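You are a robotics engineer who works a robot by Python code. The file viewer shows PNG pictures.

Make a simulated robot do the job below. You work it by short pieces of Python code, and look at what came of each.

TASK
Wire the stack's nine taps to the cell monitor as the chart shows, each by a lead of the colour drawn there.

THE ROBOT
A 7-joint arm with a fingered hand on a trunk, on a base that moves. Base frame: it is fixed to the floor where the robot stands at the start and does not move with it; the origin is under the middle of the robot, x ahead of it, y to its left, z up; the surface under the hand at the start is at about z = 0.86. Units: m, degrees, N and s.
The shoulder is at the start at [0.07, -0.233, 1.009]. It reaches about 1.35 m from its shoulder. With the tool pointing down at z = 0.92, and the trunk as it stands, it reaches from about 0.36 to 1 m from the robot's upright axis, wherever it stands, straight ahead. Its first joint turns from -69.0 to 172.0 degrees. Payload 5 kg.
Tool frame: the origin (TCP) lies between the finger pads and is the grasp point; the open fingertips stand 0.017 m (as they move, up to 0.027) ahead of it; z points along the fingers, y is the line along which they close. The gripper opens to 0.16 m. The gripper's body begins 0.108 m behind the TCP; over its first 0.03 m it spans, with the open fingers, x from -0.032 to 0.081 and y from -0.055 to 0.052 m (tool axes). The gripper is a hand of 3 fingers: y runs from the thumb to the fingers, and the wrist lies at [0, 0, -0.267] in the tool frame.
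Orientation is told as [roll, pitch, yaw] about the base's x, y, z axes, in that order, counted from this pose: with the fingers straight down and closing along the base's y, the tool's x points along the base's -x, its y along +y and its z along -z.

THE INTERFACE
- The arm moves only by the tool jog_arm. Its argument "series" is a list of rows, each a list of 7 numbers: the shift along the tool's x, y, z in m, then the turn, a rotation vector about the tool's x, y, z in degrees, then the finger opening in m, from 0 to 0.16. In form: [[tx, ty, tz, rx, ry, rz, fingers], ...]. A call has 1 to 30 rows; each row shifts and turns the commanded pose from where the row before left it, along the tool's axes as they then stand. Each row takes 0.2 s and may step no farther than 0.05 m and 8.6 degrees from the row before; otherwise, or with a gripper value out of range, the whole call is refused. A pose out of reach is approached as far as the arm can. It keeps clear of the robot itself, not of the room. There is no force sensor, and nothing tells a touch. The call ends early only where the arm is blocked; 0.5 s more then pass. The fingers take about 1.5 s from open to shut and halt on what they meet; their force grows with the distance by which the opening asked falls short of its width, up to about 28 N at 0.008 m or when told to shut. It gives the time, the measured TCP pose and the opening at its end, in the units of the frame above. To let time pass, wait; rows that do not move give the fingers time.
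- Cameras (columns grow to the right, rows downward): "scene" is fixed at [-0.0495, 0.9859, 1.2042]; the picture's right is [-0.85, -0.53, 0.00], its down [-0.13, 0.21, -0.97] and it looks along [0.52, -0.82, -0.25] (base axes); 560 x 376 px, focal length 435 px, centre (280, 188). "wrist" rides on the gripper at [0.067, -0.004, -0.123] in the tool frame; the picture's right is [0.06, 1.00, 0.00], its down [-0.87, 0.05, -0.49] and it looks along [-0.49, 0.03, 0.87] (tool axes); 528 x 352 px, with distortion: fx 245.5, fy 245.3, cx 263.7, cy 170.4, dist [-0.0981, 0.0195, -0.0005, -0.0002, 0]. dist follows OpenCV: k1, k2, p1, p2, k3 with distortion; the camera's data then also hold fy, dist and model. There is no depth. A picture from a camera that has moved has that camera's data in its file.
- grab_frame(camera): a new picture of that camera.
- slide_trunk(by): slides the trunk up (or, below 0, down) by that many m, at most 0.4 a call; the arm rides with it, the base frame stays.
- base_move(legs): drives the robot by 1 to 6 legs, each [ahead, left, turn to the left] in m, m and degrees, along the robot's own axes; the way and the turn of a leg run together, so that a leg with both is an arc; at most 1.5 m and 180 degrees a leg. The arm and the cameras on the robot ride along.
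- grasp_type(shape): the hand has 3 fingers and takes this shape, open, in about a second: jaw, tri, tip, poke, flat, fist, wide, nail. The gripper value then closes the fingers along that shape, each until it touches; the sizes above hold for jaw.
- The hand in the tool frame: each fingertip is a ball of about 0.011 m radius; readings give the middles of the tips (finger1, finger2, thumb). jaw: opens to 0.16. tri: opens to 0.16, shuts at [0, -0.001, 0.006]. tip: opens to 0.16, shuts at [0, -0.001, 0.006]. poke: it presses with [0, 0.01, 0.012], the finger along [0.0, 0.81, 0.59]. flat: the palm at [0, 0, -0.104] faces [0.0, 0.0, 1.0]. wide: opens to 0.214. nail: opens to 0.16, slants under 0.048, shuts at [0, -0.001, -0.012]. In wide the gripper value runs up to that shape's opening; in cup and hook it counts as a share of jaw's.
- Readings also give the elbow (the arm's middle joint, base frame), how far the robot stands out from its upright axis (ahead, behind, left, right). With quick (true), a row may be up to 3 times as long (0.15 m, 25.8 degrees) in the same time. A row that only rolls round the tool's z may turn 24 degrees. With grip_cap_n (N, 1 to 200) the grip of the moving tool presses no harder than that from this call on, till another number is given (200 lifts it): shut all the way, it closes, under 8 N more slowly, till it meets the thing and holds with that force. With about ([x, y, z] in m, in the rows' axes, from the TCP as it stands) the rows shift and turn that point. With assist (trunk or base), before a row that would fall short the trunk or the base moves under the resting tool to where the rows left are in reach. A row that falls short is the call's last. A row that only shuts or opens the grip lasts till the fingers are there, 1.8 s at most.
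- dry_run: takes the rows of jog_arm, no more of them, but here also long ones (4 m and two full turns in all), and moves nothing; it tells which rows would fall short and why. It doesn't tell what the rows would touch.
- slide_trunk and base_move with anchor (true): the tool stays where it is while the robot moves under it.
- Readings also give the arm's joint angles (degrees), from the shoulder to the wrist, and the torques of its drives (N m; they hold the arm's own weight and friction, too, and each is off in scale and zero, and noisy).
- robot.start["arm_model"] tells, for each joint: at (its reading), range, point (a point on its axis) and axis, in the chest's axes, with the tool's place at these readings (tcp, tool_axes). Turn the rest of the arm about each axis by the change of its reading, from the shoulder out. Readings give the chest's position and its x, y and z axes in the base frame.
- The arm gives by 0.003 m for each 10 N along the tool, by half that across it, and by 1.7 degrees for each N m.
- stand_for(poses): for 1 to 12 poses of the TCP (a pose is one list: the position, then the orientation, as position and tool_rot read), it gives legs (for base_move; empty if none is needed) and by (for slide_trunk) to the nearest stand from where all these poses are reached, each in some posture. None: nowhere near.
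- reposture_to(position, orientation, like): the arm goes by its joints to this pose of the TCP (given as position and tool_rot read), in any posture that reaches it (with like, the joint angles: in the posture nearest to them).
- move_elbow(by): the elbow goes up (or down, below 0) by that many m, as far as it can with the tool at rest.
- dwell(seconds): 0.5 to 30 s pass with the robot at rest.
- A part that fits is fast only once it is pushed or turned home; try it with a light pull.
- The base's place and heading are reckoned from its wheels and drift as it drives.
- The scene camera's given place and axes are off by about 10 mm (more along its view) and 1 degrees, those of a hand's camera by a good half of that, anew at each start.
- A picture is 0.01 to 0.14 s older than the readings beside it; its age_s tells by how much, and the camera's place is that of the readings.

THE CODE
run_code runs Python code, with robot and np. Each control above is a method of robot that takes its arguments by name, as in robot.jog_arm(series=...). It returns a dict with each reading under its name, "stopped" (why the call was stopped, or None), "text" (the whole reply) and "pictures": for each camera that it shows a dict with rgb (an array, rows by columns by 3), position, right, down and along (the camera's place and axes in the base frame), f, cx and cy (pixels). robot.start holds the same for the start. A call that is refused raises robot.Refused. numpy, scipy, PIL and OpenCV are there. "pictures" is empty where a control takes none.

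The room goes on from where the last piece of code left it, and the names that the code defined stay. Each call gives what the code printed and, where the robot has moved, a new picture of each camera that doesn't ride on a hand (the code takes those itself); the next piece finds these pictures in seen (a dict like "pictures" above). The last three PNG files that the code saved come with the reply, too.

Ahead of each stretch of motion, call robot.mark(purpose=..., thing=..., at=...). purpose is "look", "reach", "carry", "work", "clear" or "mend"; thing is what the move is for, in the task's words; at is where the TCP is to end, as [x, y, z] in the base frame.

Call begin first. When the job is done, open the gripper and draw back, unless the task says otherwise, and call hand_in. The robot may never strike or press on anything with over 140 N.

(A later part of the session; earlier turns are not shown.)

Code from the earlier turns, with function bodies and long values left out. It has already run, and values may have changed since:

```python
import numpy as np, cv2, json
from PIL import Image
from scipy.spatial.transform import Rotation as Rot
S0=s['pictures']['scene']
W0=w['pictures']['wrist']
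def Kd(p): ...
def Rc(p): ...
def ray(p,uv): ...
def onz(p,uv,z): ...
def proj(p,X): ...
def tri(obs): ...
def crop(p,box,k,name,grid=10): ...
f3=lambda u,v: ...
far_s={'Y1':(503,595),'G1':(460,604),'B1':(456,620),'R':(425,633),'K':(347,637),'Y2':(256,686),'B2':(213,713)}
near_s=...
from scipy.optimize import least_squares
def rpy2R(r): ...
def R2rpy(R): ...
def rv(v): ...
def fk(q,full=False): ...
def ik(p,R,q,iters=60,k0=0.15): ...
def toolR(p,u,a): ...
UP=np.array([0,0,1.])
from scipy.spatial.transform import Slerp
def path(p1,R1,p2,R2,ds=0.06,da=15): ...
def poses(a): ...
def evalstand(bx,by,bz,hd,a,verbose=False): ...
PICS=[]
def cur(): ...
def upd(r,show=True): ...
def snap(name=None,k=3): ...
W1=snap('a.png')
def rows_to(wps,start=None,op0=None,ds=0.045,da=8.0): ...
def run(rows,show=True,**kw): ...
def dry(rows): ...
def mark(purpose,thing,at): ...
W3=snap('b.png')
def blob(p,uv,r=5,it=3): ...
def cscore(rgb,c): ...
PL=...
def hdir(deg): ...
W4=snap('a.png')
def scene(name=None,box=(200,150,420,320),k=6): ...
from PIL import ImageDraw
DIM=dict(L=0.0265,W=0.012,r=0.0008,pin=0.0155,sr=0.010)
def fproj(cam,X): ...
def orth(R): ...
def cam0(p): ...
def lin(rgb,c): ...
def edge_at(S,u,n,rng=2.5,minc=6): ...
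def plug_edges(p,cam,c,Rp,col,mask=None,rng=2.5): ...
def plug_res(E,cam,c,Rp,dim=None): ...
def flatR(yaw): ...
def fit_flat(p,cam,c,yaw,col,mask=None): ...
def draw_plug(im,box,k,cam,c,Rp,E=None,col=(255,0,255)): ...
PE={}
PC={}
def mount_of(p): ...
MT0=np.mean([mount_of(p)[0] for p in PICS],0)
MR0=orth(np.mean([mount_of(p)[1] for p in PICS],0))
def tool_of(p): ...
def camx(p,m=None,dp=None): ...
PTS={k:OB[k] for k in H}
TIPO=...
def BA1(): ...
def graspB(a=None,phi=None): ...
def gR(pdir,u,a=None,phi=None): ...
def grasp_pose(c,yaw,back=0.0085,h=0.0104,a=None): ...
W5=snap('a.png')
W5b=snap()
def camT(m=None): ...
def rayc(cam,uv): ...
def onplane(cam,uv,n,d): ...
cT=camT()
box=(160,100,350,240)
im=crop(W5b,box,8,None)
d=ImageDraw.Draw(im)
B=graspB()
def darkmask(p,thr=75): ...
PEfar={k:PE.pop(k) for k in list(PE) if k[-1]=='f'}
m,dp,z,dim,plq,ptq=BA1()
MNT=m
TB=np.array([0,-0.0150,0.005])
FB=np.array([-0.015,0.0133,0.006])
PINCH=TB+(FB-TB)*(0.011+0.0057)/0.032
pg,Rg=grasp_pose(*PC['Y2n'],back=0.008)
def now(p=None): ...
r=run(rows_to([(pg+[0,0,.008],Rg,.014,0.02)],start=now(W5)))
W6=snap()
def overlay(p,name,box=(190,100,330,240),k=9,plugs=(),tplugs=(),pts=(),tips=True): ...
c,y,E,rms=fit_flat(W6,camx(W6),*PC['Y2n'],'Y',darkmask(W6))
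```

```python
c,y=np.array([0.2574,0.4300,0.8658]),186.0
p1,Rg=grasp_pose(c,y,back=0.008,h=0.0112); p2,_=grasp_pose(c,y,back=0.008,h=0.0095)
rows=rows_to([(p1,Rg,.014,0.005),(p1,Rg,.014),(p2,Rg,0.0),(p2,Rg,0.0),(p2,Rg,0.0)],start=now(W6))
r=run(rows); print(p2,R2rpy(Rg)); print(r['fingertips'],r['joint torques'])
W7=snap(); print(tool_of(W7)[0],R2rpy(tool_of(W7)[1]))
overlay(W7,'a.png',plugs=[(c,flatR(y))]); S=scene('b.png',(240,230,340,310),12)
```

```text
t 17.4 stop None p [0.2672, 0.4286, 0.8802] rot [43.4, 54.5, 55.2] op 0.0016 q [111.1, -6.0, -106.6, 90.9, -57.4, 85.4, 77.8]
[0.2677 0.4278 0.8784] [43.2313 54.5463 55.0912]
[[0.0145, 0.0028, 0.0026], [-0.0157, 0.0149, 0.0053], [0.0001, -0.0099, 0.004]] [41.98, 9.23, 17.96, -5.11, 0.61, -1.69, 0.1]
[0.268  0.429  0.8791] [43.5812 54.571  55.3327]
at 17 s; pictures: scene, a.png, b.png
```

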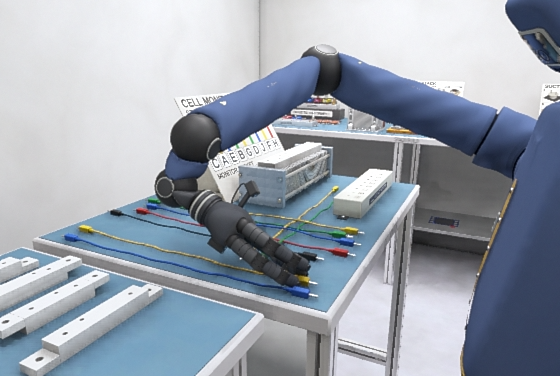

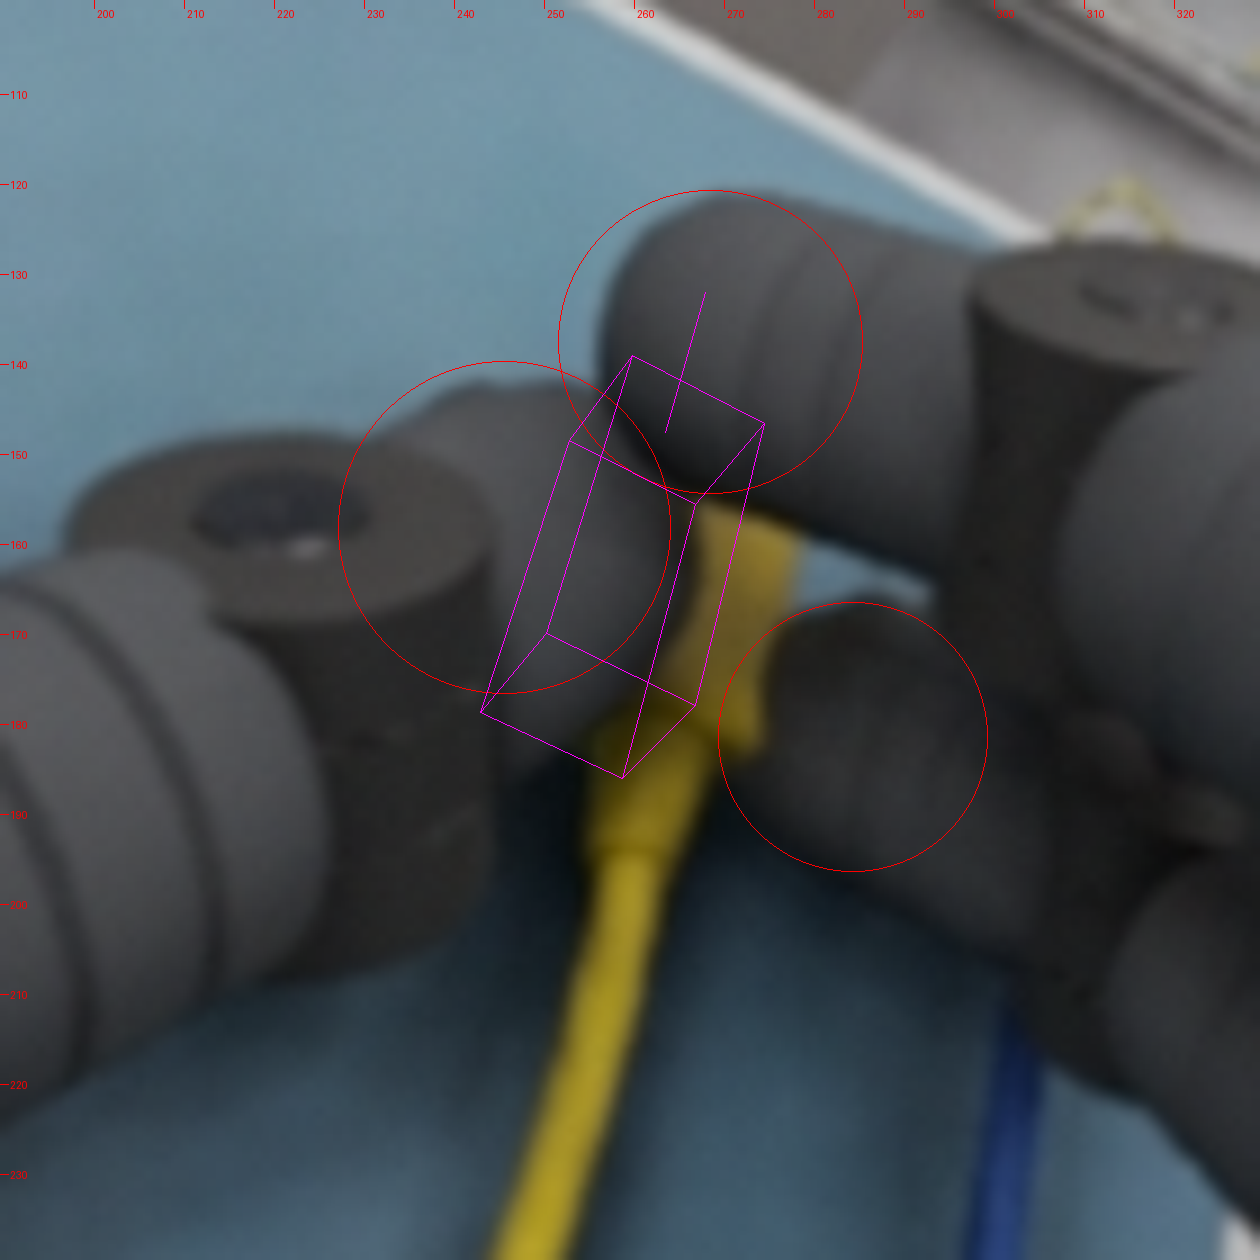

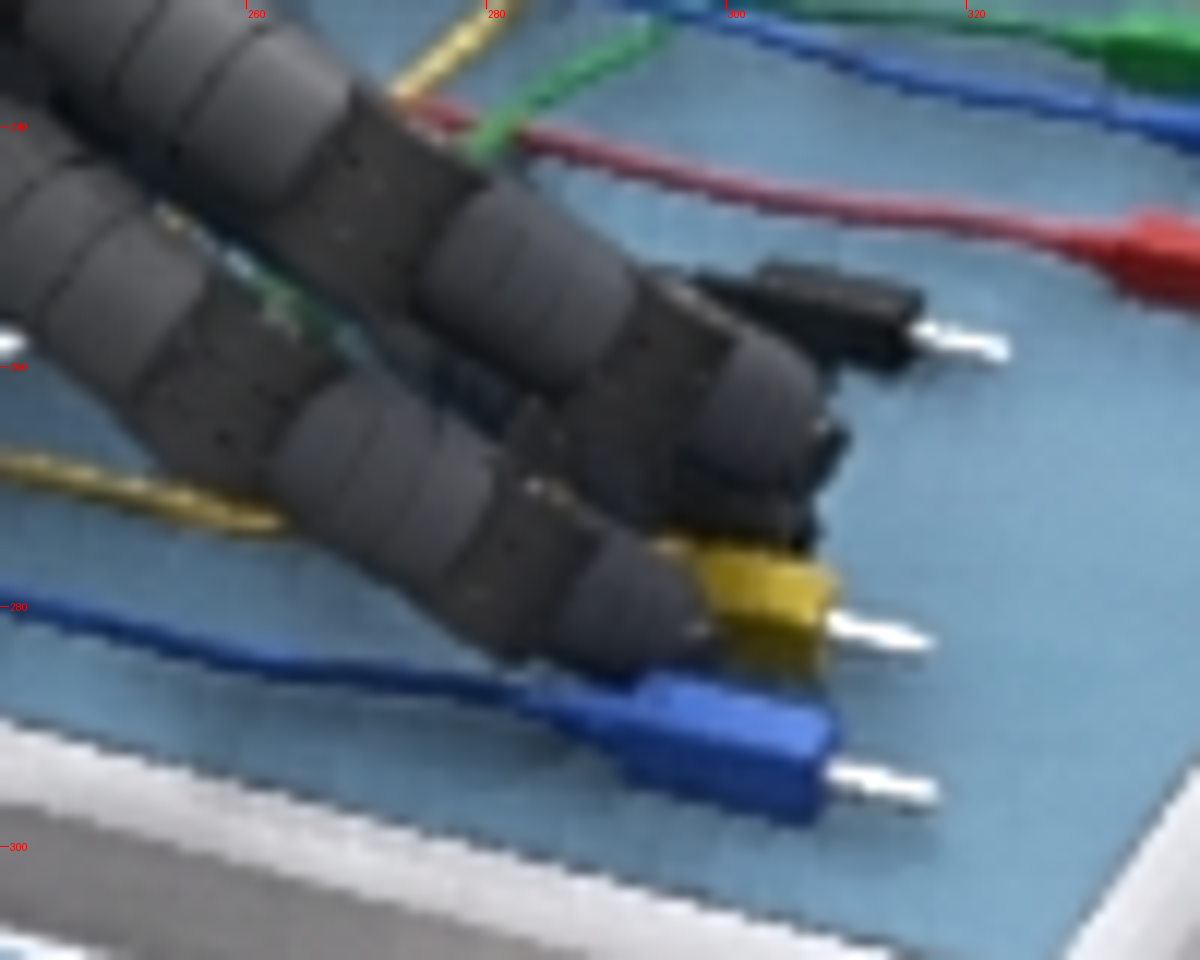

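```python
T_,F2_,F1_=np.array([0,-0.0099,0.004]),np.array([-0.015,0.0149,0.0053]),np.array([0.015,0.0028,0.0026])
pc=T_+(F2_-T_)*0.53; cT=camT()
print('f1',fproj(cT,F1_))
for a in (25,35,40,45,50,55):
  B=graspB(a,28)
  for back in (0.008,0.010):
    c_=pc+B[:,0]*back-B[:,2]*0.0052
    print(a,back,'tip',fproj(cT,c_+B[:,0]*(0.0135+0.016))[0].round(1),'root',fproj(cT,c_+B[:,0]*0.0135)[0].round(1),'f1 margin to face',round((back+0.0135-((F1_-pc)@B[:,0]+0.0095))*1e3,1),'f1 over top',round(((F1_-c_)@B[:,2]-0.0095-0.0057)*1e3,1),'cam',((cT[0]-c_-B[:,0]*.0295)@B).round(3))
```

```text
f1 [[268.5204 136.6398]]
25 0.008 tip [274.  134.7] root [269.6 150.2] f1 margin to face 5.4 f1 over top 9.1 cam [-0.131  0.04   0.117]
25 0.01 tip [274.6 132.9] root [270.2 148.2] f1 margin to face 7.4 f1 over top 9.1 cam [-0.133  0.04   0.117]
35 0.008 tip [278.8 129. ] root [272.6 146.6] f1 margin to face 2.2 f1 over top 7.6 cam [-0.11   0.04   0.132]
35 0.01 tip [279.5 126.9] root [273.4 144.3] f1 margin to face 4.2 f1 over top 7.6 cam [-0.112  0.04   0.132]
40 0.008 tip [281.2 126.5] root [274. 145.] f1 margin to face 0.7 f1 over top 6.7 cam [-0.099  0.04   0.137]
40 0.01 tip [282.  124.3] root [274.9 142.6] f1 margin to face 2.7 f1 over top 6.7 cam [-0.101  0.04   0.137]
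45 0.008 tip [283.5 124.1] root [275.4 143.6] f1 margin to face -0.7 f1 over top 5.7 cam [-0.087  0.04   0.142]
45 0.01 tip [284.5 121.8] root [276.5 141.1] f1 margin to face 1.3 f1 over top 5.7 cam [-0.089  0.04   0.142]
50 0.008 tip [285.8 122. ] root [276.8 142.3] f1 margin to face -2.0 f1 over top 4.5 cam [-0.075  0.04   0.146]
50 0.01 tip [286.9 119.6] root [277.9 139.7] f1 margin to face -0.0 f1 over top 4.5 cam [-0.077  0.04   0.146]
55 0.008 tip [288.1 120.2] root [278.1 141.2] f1 margin to face -3.2 f1 over top 3.2 cam [-0.063  0.04   0.149]
55 0.01 tip [289.3 117.7] root [279.4 138.5] f1 margin to face -1.2 f1 over top 3.2 cam [-0.065  0.04   0.149]
at 17 s; pictures: none, as the robot has not moved
```

```python
mark('carry','yellow lead, plug to socket A',[0.345,0.053,0.94])
t7,R7=tool_of(W7)
r=run(rows_to([(t7+[0,0,.015],R7,0.0,0.008),(t7+[0.01,-0.01,.06],R7,0.0,0.025)],start=(t7,R7))); print(r['fingertips'],r['joint torques'])
W8=snap(); print(tool_of(W8)[0],R2rpy(tool_of(W8)[1]))
def side(ps,name,box=(235,125,305,225),k=10,gain=1.5):
    ims=[crop(np.clip(p['rgb']*gain,0,255).astype(np.uint8),box,k,None) for p in ps]
    o=Image.new('RGB',(sum(i.width for i in ims),ims[0].height)); x=0
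    for i in ims: o.paste(i,(x,0)); x+=i.width
    o.save(name)
side([W7,W8],'a.png'); S=scene('b.png',(250,200,350,280),12)
```

```text
t 18.7 stop None p [0.2788, 0.418, 0.9378] rot [42.8, 54.5, 54.8] op 0.0004 q [116.2, -5.0, -106.3, 90.5, -58.1, 90.5, 77.1]
[[0.0146, 0.003, 0.0044], [-0.0152, 0.0155, 0.0072], [0.0001, -0.0099, 0.004]] [45.54, 15.52, 21.94, -7.64, 0.6, 1.93, -0.1]
[0.278  0.4189 0.9371] [42.9829 54.4766 54.9237]
at 19 s; pictures: scene, a.png, b.png
```

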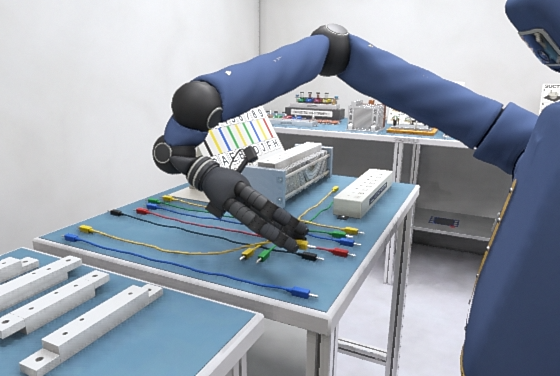

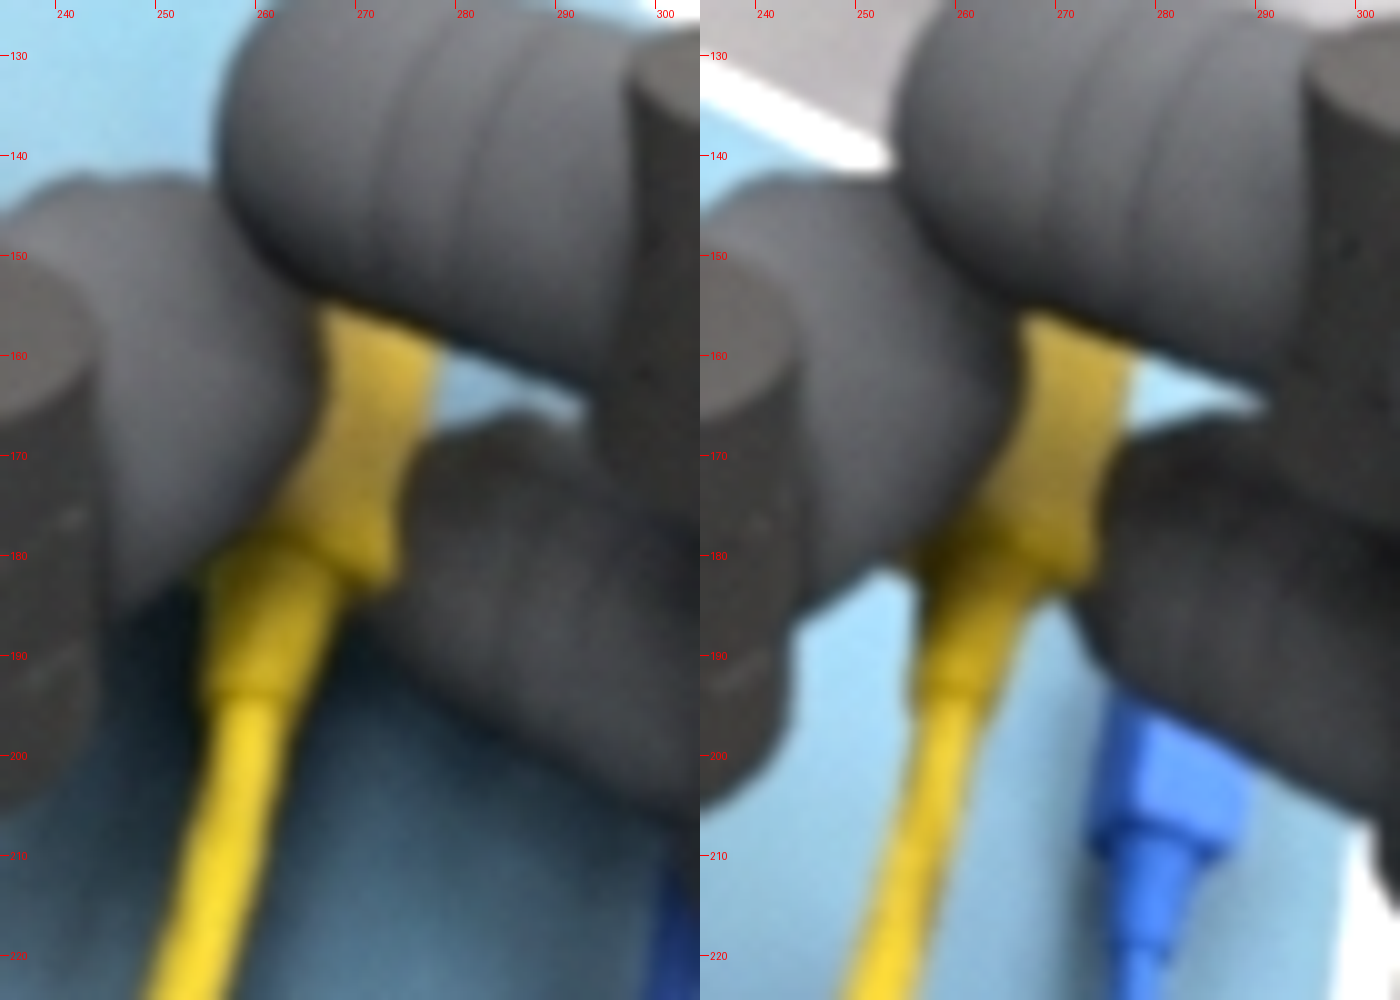

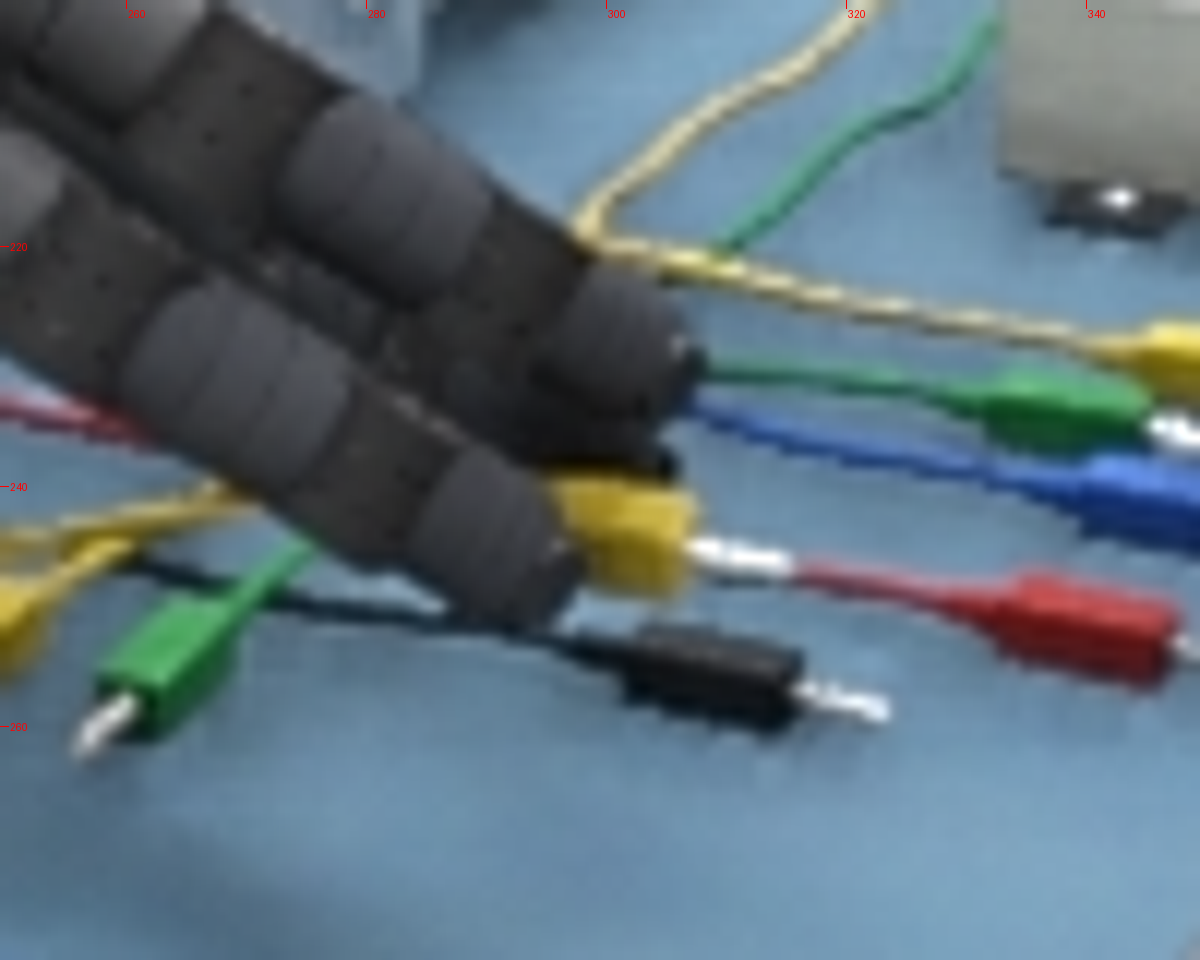

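```python
MH={k:[(W3,blob(W3,f3(*u)))] for k,u in zip('ABCD',[(1014,324),(1039,265),(1068,196),(1102,114)])}
for z in (0.900,0.905,0.91):
    X=np.array([onplane(camx(W3),MH[k][0][1],UP,z) for k in 'ABCD']); print(z,X[0],np.linalg.norm(X[3]-X[0])/3,(X[3]-X[0])/np.linalg.norm(X[3]-X[0]))
X=np.array([ptq['t%d'%i] for i in range(1,6)]); print(np.linalg.norm(X[4]-X[0])/4,(X[4]-X[0])/np.linalg.norm(X[4]-X[0]))
S8=S
# first estimate of the plug in the tool frame: lying on the table at W7
c7,y7,E,rms=fit_flat(W7,camx(W7),np.array([0.2570,0.4345,0.8658]),186,'Y',lambda u,n:not(u[0]>272 and 160<u[1]<168)); print(c7,y7,len(E))
overlay(W7,'a.png',box=(235,120,305,210),k=12,plugs=[(c7,flatR(y7),E)],tips=False)
```

```text
0.9 [0.337  0.0625 0.9   ] 0.036602647948738944 [ 0.1123 -0.9937  0.    ]
0.905 [0.3398 0.0581 0.905 ] 0.03591635226192079 [ 0.1123 -0.9937  0.    ]
0.91 [0.3425 0.0536 0.91  ] 0.035230056575102614 [ 0.1123 -0.9937  0.    ]
35.86913162230169 [ 0.1146 -0.9934  0.0003]
[0.257  0.4354 0.8658] 190.29966658530554 5
at 19 s; pictures: a.png
```

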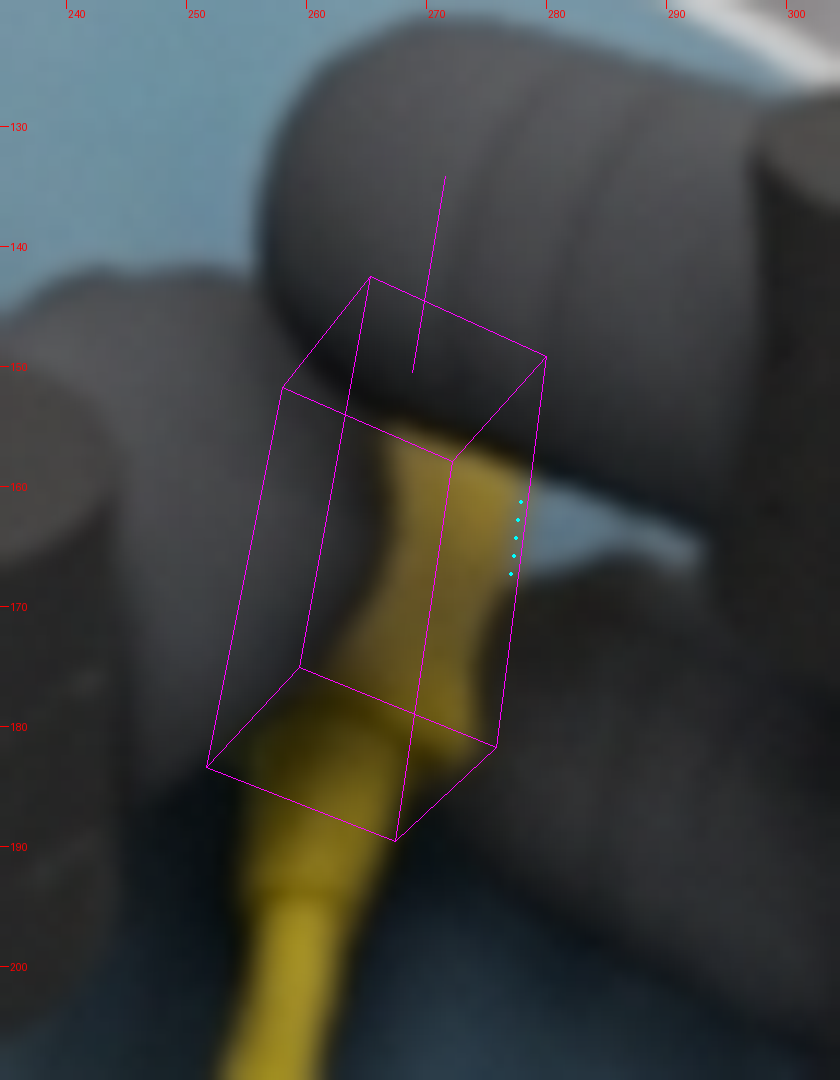

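```python
SC=np.zeros(6)
def cams(x=None):
    x=SC if x is None else x
    return (S0['position']+x[:3]/1e3,orth(Rc(S0))@rv(np.radians(x[3:])),Kd(S0))
ALLP=dict(PC)
for k in PEfar: ALLP[k]=(tri([(dict(p,position=camx(p)[0],right=camx(p)[1][:,0],down=camx(p)[1][:,1],along=camx(p)[1][:,2]),f3(*u)) for p,u in PL[k]])[0],5.)
for k in PEfar: ALLP[k]=(onplane(camx(W0),f3(*PL[k][0][1]),UP,.8658),5.); print(k,ALLP[k])
suv={k+'n':f3(*u) for k,u in near_s.items() if k+'n' in ALLP}; suv.update({k+'f':f3(*u) for k,u in far_s.items() if k+'f' in ALLP}); suv['Y3l']=f3(*near_s['Y3l']); suv['G2l']=f3(*near_s['G2l'])
mc=[onplane(camx(W3),f3(*u),UP,.905) for u in ((944,355),(1073,366))]; print(mc)
extra=[(mc[0],(333.3,197.3)),(mc[1],(360.3,201.0))]
def f(x): 
    C=cams(x); return np.concatenate([(fproj(C,ALLP[k][0])[0]-u)/.5 for k,u in suv.items()]+[(fproj(C,X)[0]-u)/.5 for X,u in extra]+[x/np.array([10,10,10,1.5,1.5,1.5])])
o=least_squares(f,np.zeros(6)); SC=o.x; print(SC,np.sqrt(np.mean(o.fun**2)))
for it in range(2):
    SE={k:plug_edges(S0,cams(),ALLP[k][0],flatR(ALLP[k][1]),k[0],None,1.5) for k in suv if k[-1]!='f'}
    def f2(x):
        C=cams(x); return np.concatenate([f(x)*.7]+[plug_res(E,C,ALLP[k][0],flatR(ALLP[k][1]))/.4 for k,E in SE.items()])
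    o=least_squares(f2,SC,loss='soft_l1'); SC=o.x; print(SC,np.sqrt(np.mean(o.fun**2)))
box=np.array((230,220,370,305)); im=crop(S0,tuple(box),11,None)
for k in SE: draw_plug(im,box,11,cams(),ALLP[k][0],flatR(ALLP[k][1]))
im.save('a.png')
# held plug
t7,R7=tool_of(W7); t8,R8=tool_of(W8)
hc,hR=R7.T@(c7-t7),R7.T@flatR(187.5)
box=np.array((280,220,330,260)); im=crop(S8,tuple(box),25,None); draw_plug(im,box,25,cams(),t8+R8@hc,R8@hR); im.save('b.png')
box=np.array((225,130,400,225)); im=crop(S0,tuple(box),9,None); d=ImageDraw.Draw(im)
rowd=np.array([0.1135,-0.9935,0]); 
for i in range(9):
    for X in (np.array([0.3398,0.0581,.905])+rowd*.036*i,np.array([.5582,.0831,.97])+rowd*.036*i):
        x,y=(fproj(cams(),X)[0]-box[:2]+.5)*9; d.ellipse([x-12,y-12,x+12,y+12],outline=(255,0,0))
im.save('c.png')
```

```text
Kf (array([0.7914, 0.3778, 0.8658]), 5.0)
Rf (array([0.7513, 0.338 , 0.8658]), 5.0)
B1f (array([0.7586, 0.2986, 0.8658]), 5.0)
G1f (array([0.7895, 0.2662, 0.8658]), 5.0)
Y2f (array([0.7549, 0.4838, 0.8658]), 5.0)
Y1f (array([0.7784, 0.2275, 0.8658]), 5.0)
[array([0.3656, 0.0862, 0.905 ]), array([0.2975, 0.0794, 0.905 ])]
[-6.4753 13.9049 -2.6444 -1.094   0.1894 -0.6987] 0.7154953409965499
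[-7.0742  7.6534  1.8613 -1.5068 -0.0315 -0.4112] 0.9267093360839866
[-7.1914  7.4118  1.7565 -1.5035 -0.0462 -0.4074] 0.9506678837189401
at 19 s; pictures: a.png, b.png, c.png
```

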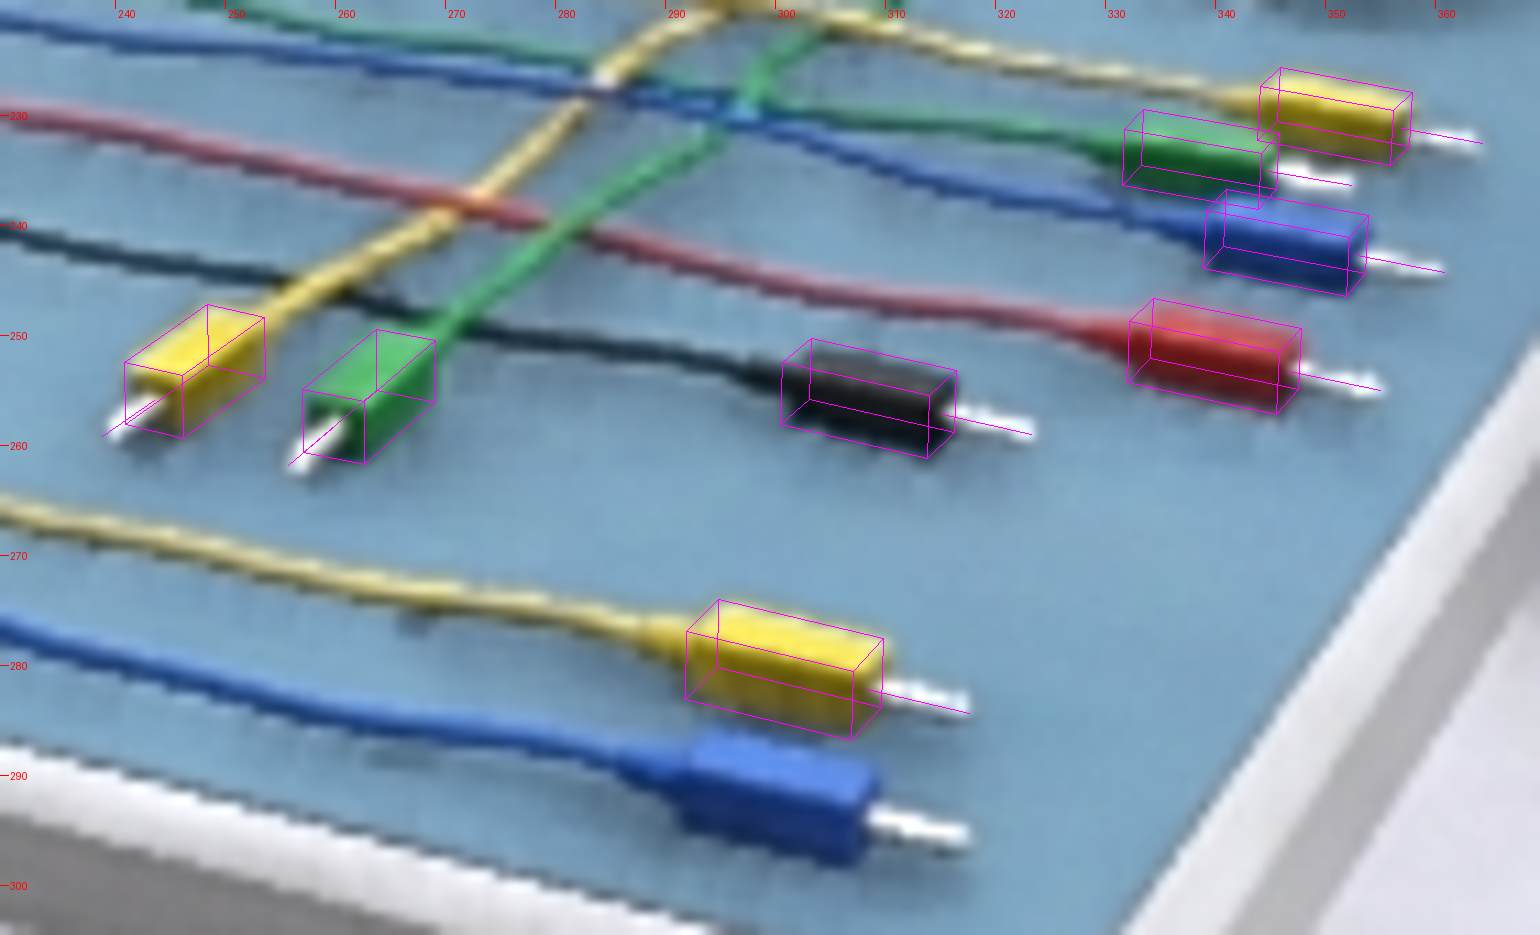

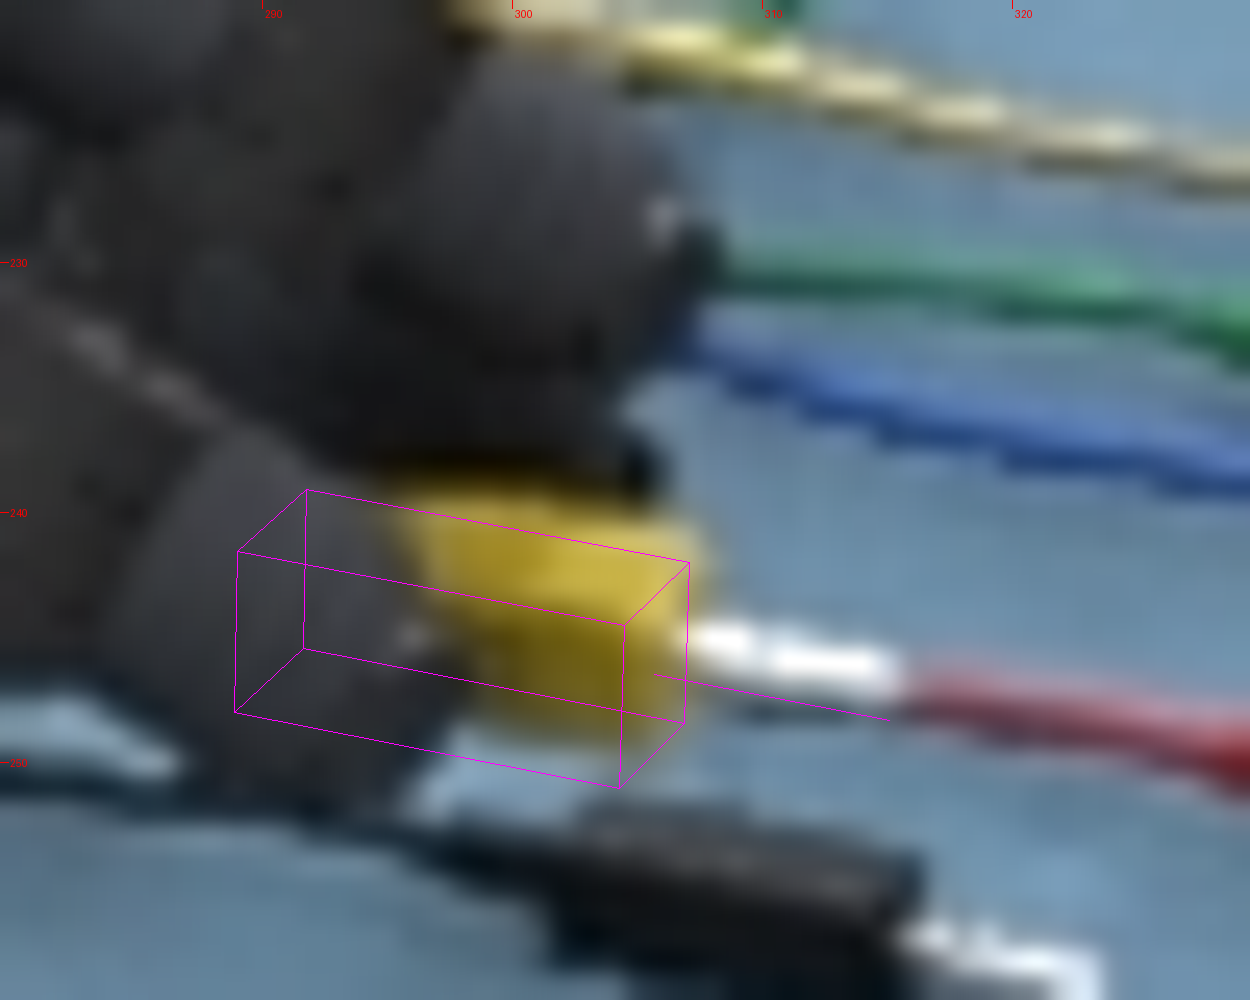

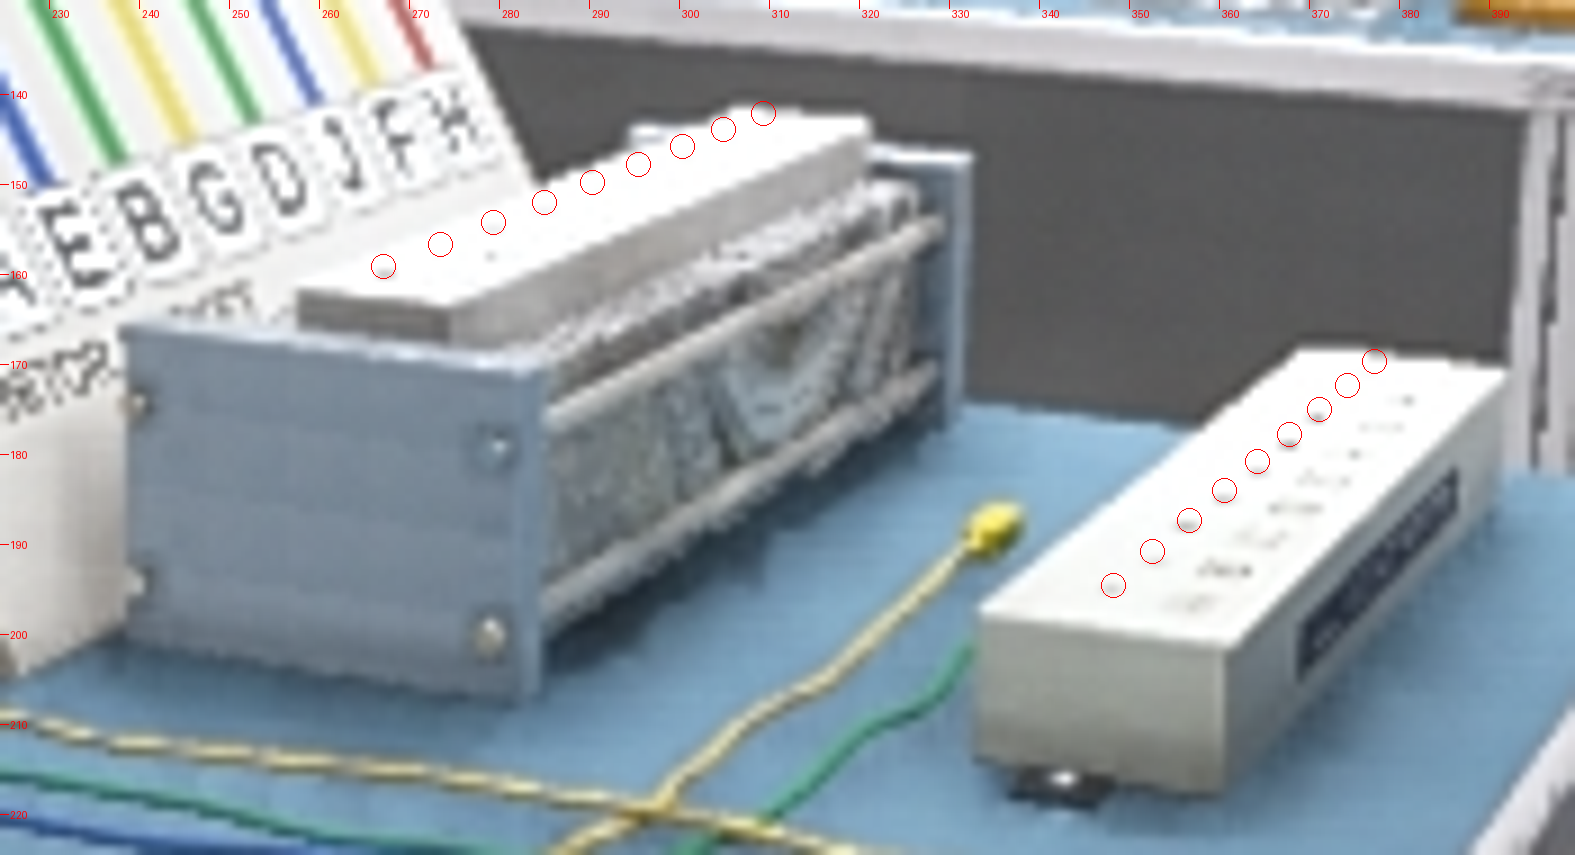

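```python
DIM['W']=0.0114; DIM['r']=0.0013; DIM['L']=0.027; DIM['pin']=0.016
def gen_edges(p,cam,c,Rp,col,ok=None,rng=2.0,cone=True,rear=True):
    """rows: Xlocal(3), radius, meas(2), normal(2)"""
    h=np.array([DIM['L'],DIM['W'],DIM['W']])/2-DIM['r']
    E=plug_edges(p,cam,c,Rp,col,(lambda u,n:not ok(u,n)) if ok else None,rng); out=[np.r_[e[:3]*h,DIM['r'],e[3:]] for e in E]
    S=lin(p['rgb'],col)
    if cone:
        for k in np.arange(0.003,0.0091,0.001):
            X=np.array([-DIM['L']/2-k,0,0]); r_=0.0037-0.0011*k/0.0095; U=fproj(cam,[c+Rp@X,c+Rp@(X+[.001,0,0])]); d=U[1]-U[0]; d/=np.linalg.norm(d)
            pxm=cam[2][0][0,0]/((c+Rp@X-cam[0])@cam[1][:,2]); ms=[]
            for sg in(1,-1):
                n=sg*np.array([d[1],-d[0]]); m=edge_at(S,U[0]+n*r_*pxm,n,rng)
                if m is not None: ms.append(np.r_[X,r_,m,n])
            if len(ms)==2: out+=ms
    if rear:
        G=p['rgb'].astype(float).mean(2); v=(cam[0]-c)@Rp
        if v[0]<-DIM['L']:
          for k in np.arange(-0.002,0.0041,0.001):
            X=np.array([-DIM['L']/2+.0004,-k,DIM['W']/2-.0004]); U=fproj(cam,[c+Rp@X,c+Rp@(X+[0,.001,0])]); d=U[1]-U[0]; d/=np.linalg.norm(d); n=np.array([d[1],-d[0]]); n*=np.sign(n[1])
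            m=edge_at(G,U[0],n,rng+1,3)
            if m is not None: out.append(np.r_[X,0,m,n])
    return np.array(out).reshape(-1,8)
def gen_res(E,cam,c,Rp):
    X=c+E[:,:3]@Rp.T; pxm=cam[2][0][0,0]/((X-cam[0])@cam[1][:,2])
    return ((fproj(cam,X)-E[:,4:6])*E[:,6:8]).sum(1)+E[:,3]*pxm
TIPL=lambda: np.array([DIM['L']/2+DIM['pin'],0,0])
hc0,hR0=hc+hR[:,2]*0.002,hR
cT=camT(); x=np.zeros(6)
def hp(x): return hc0+hR0@x[:3]/1e3,hR0@rv(np.radians(x[3:]))
for it in range(4):
    c_,R_=hp(x); E=gen_edges(W8,cT,c_,R_,'Y',lambda u,n:(u[0]>272 and 160<u[1]<168),3 if it<2 else 2)
    Es=gen_edges(S8,cams(),t8+R8@c_,R8@R_,'Y',lambda u,n:u[0]>299,1.5,False,False)
    def f(x):
        c_,R_=hp(x); cw,Rw=t8+R8@c_,R8@R_
        return np.r_[gen_res(E,cT,c_,R_)/.4,gen_res(Es,cams(),cw,Rw)/.6,(fproj(cams(),cw+Rw@TIPL())[0]-[315.5,246.75])/.25,x/np.array([3,3,3,6,5,6])]
    o=least_squares(f,x,loss='soft_l1'); x=o.x; print(x,len(E),len(Es),np.sqrt(np.mean(o.fun**2)))
HC,HR=hp(x); print((HC+HR@TIPL()),graspB().T@HR, o.fun.round(1))
overlay(W8,'a.png',box=(235,120,305,210),k=12,tplugs=[(HC,HR,E[:,1:])],tips=False)
box=np.array((280,220,330,260)); im=crop(S8,tuple(box),25,None); draw_plug(im,box,25,cams(),t8+R8@HC,R8@HR,Es[:,1:]); im.save('b.png')
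```

```text
[-0.4516  1.2122 -0.9329 23.7149 -1.1637  3.6448] 27 9 1.3760899059994411
[-0.3787  1.0345 -1.2415 16.0472 -2.5888  3.8431] 27 8 1.4466944733809775
[-0.4252  1.0537 -1.168  16.8883 -2.4825  3.7123] 27 8 1.5196931387935237
[-0.4282  1.0531 -1.1742 16.7318 -2.5133  3.7339] 27 8 1.5237865429935034
[0.0042 0.0064 0.0402] [[ 0.9952 -0.0954 -0.0231]
 [ 0.0846  0.9528 -0.2917]
 [ 0.0499  0.2884  0.9562]] [-0.9 -0.2  0.1  0.5  0.3  0.1  3.9  1.   3.5  1.1  3.1  1.2  2.1  1.8  1.8  2.   1.7  2.5  2.2  2.6  0.7 -0.5 -0.3  0.   0.3 -0.3 -1.1  1.2  1.2
  1.1 -0.9 -0.8 -0.5 -0.3 -1.3 -0.5 -2.1 -0.1  0.4 -0.4  2.8 -0.5  0.6]
at 19 s; pictures: a.png, b.png
```

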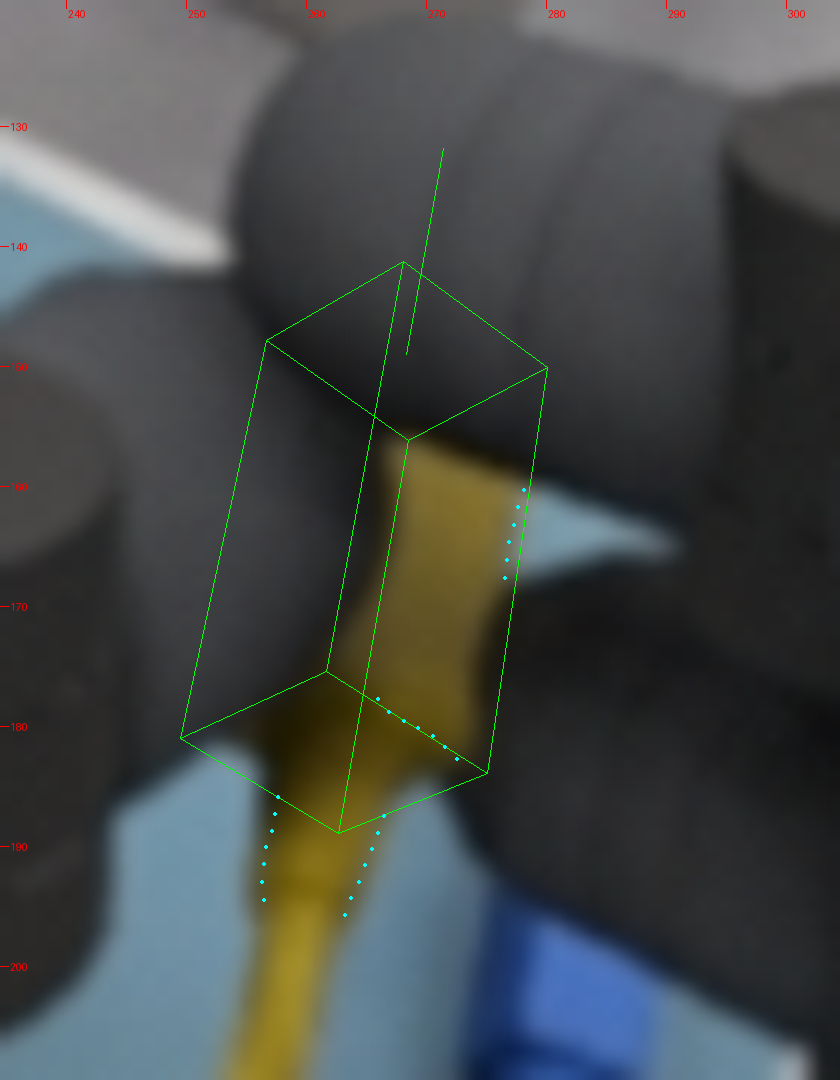

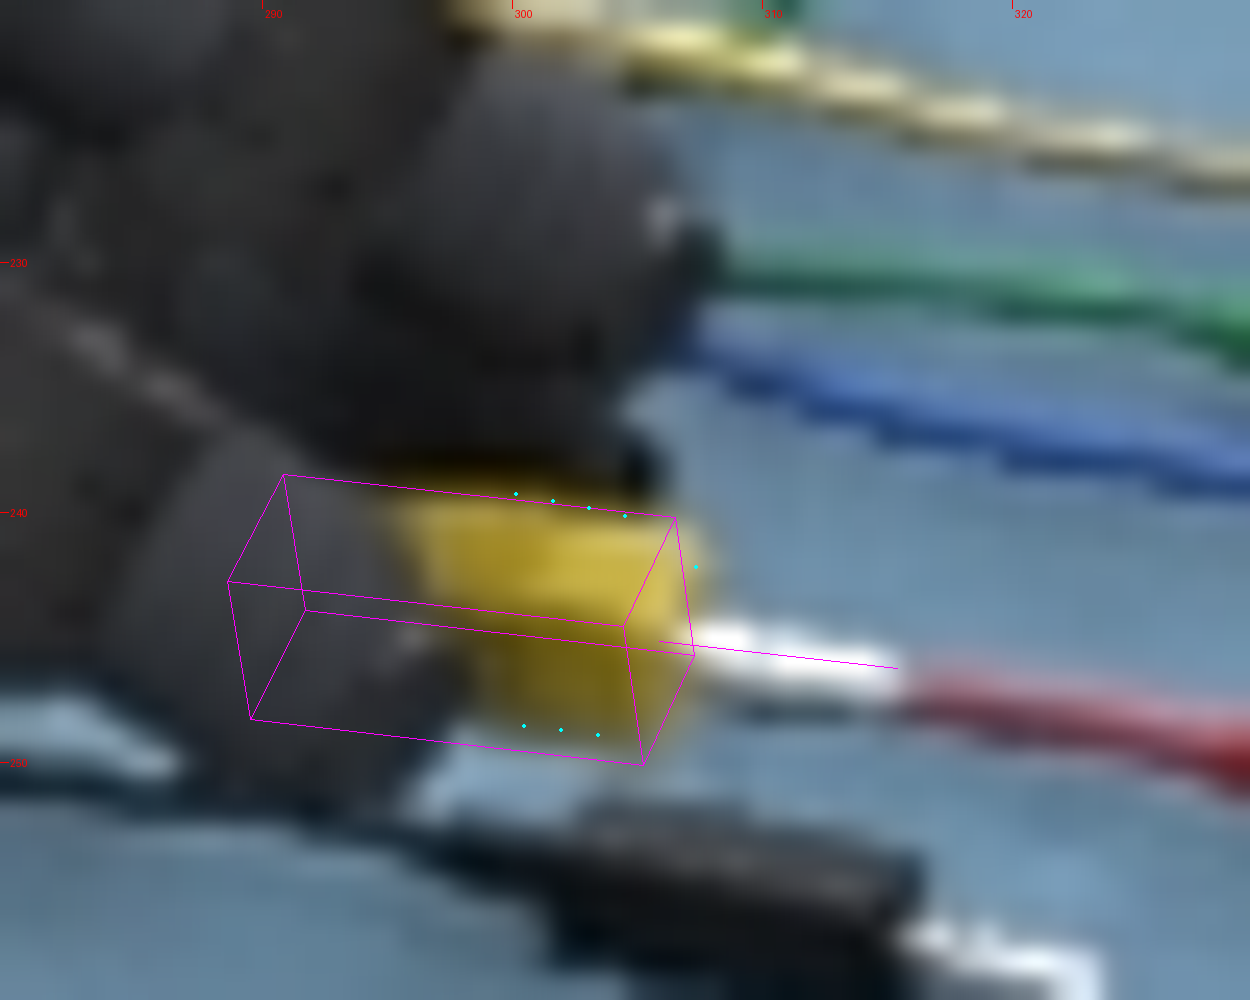

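```python
def insR(pdir,udir,B=None):
    B=graspB() if B is None else B
    p=pdir/np.linalg.norm(pdir); u=B[:,2]-p*(p@B[:,2]); u/=np.linalg.norm(u)
    return np.array([-UP,np.cross(udir,-UP),udir]).T@np.array([p,np.cross(u,p),u])
def bez(p0,R0_,ctrl,p1,R1,op,ds=0.04,da=8.0,r0=0.0,r1=1.0,slow=True):
    """smooth Bezier through control points, eased; returns waypoints one row apart"""
    P=np.array([p0,*ctrl,p1],float); n=len(P)-1
    from math import comb
    s=np.linspace(0,1,400); C=sum(comb(n,i)*(s**i*(1-s)**(n-i))[:,None]*P[i] for i in range(n+1))
    L=np.r_[0,np.cumsum(np.linalg.norm(np.diff(C,axis=0),axis=1))]
    w=np.clip((L/L[-1]-r0)/(r1-r0),0,1); 
    sl=Slerp([0,1],Rot.from_matrix([R0_,R1])); ang=np.degrees(Rot.from_matrix(R0_.T@R1).magnitude())
    cost=np.r_[0,np.cumsum(np.maximum(np.diff(L)/ds,np.diff(w)*ang/da))]
    if slow and cost[-1]>2:
        m=int(np.ceil(cost[-1]+1)); st=np.ones(m); st[0]=st[-1]=.5; g=np.cumsum(st)/st.sum()*cost[-1]
    else:
        m=int(np.ceil(cost[-1])); g=np.arange(1,m+1)/m*cost[-1]
    return [(np.array([np.interp(c,cost,C[:,k]) for k in range(3)]),sl(float(np.clip(np.interp(c,cost,w),0,1))).as_matrix(),op,0.0499) for c in g]
def rows_to(wps,start=None,ds=0.045,da=8.5):
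    p,R=start if start else cur(); rows=[]
    for wp in wps:
        p2,R2,op2=wp[:3]; d=wp[3] if len(wp)>3 else ds
        for pp,RR in path(p,R,np.array(p2,float),R2,d,da):
            rows.append([*map(float,R.T@(pp-p)),*map(float,Rot.from_matrix(R.T@RR).as_rotvec(degrees=True)),float(op2)]); p,R=pp,RR
    return rows
hA=np.array([0.3398,0.0581,.905]); tipT=HC+HR@TIPL(); Ri=insR(HR[:,0],rowd)
pS=hA+[0,0,.035]-Ri@tipT
rows=rows_to(bez(t8,R8,[t8+[0.02,-0.05,0.07],pS+[0,0.05,0.06]],pS,Ri,0.0,r1=0.9),start=(t8,R8)); dry(rows); print(pS,R2rpy(Ri))
```

```text
17 every row is in reach
fingertips at the last pose, as now bent (base frame): [[0.351, 0.035, 0.969], [0.325, 0.052, 0.978], [0.355, 0.052, 0.977]]
[0.3485 0.046  0.9781] [ -8.2794 -27.1097 123.5553]
at 19 s; pictures: scene
```

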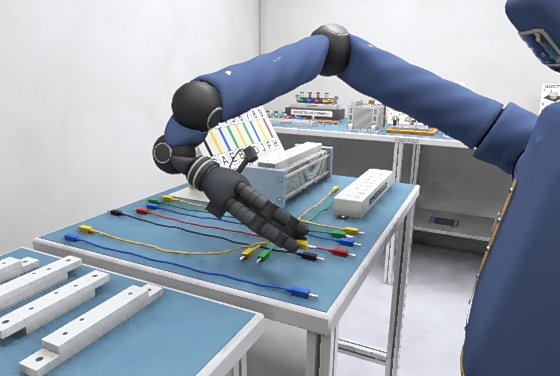

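```python
r=run(rows); print(r['fingertips'],r['joint torques'])
W9=snap('a.png'); print(tool_of(W9)[0],R2rpy(tool_of(W9)[1]))
S9=scene(); t9,R9=tool_of(W9)
box=np.array((320,150,380,210)); im=crop(S9,tuple(box),18,None); draw_plug(im,box,18,cams(),t9+R9@HC,R9@HR); im.save('b.png')
side([W8,W9],'c.png',box=(235,100,305,225),k=9)
```

```text
t 22.6 stop None p [0.3478, 0.0422, 0.9784] rot [-7.9, -26.8, 123.3] op 0.0007 q [146.7, 51.8, -119.3, 132.0, -47.1, 46.0, -24.7]
[[0.0151, 0.0022, 0.0031], [-0.0147, 0.0145, 0.0059], [0.0001, -0.0099, 0.004]] [26.57, -25.32, 17.94, -10.92, 1.94, 0.07, 0.01]
[0.3469 0.0427 0.9798] [ -8.1402 -26.9152 123.4097]
at 23 s; pictures: scene, a.png, b.png, c.png
```

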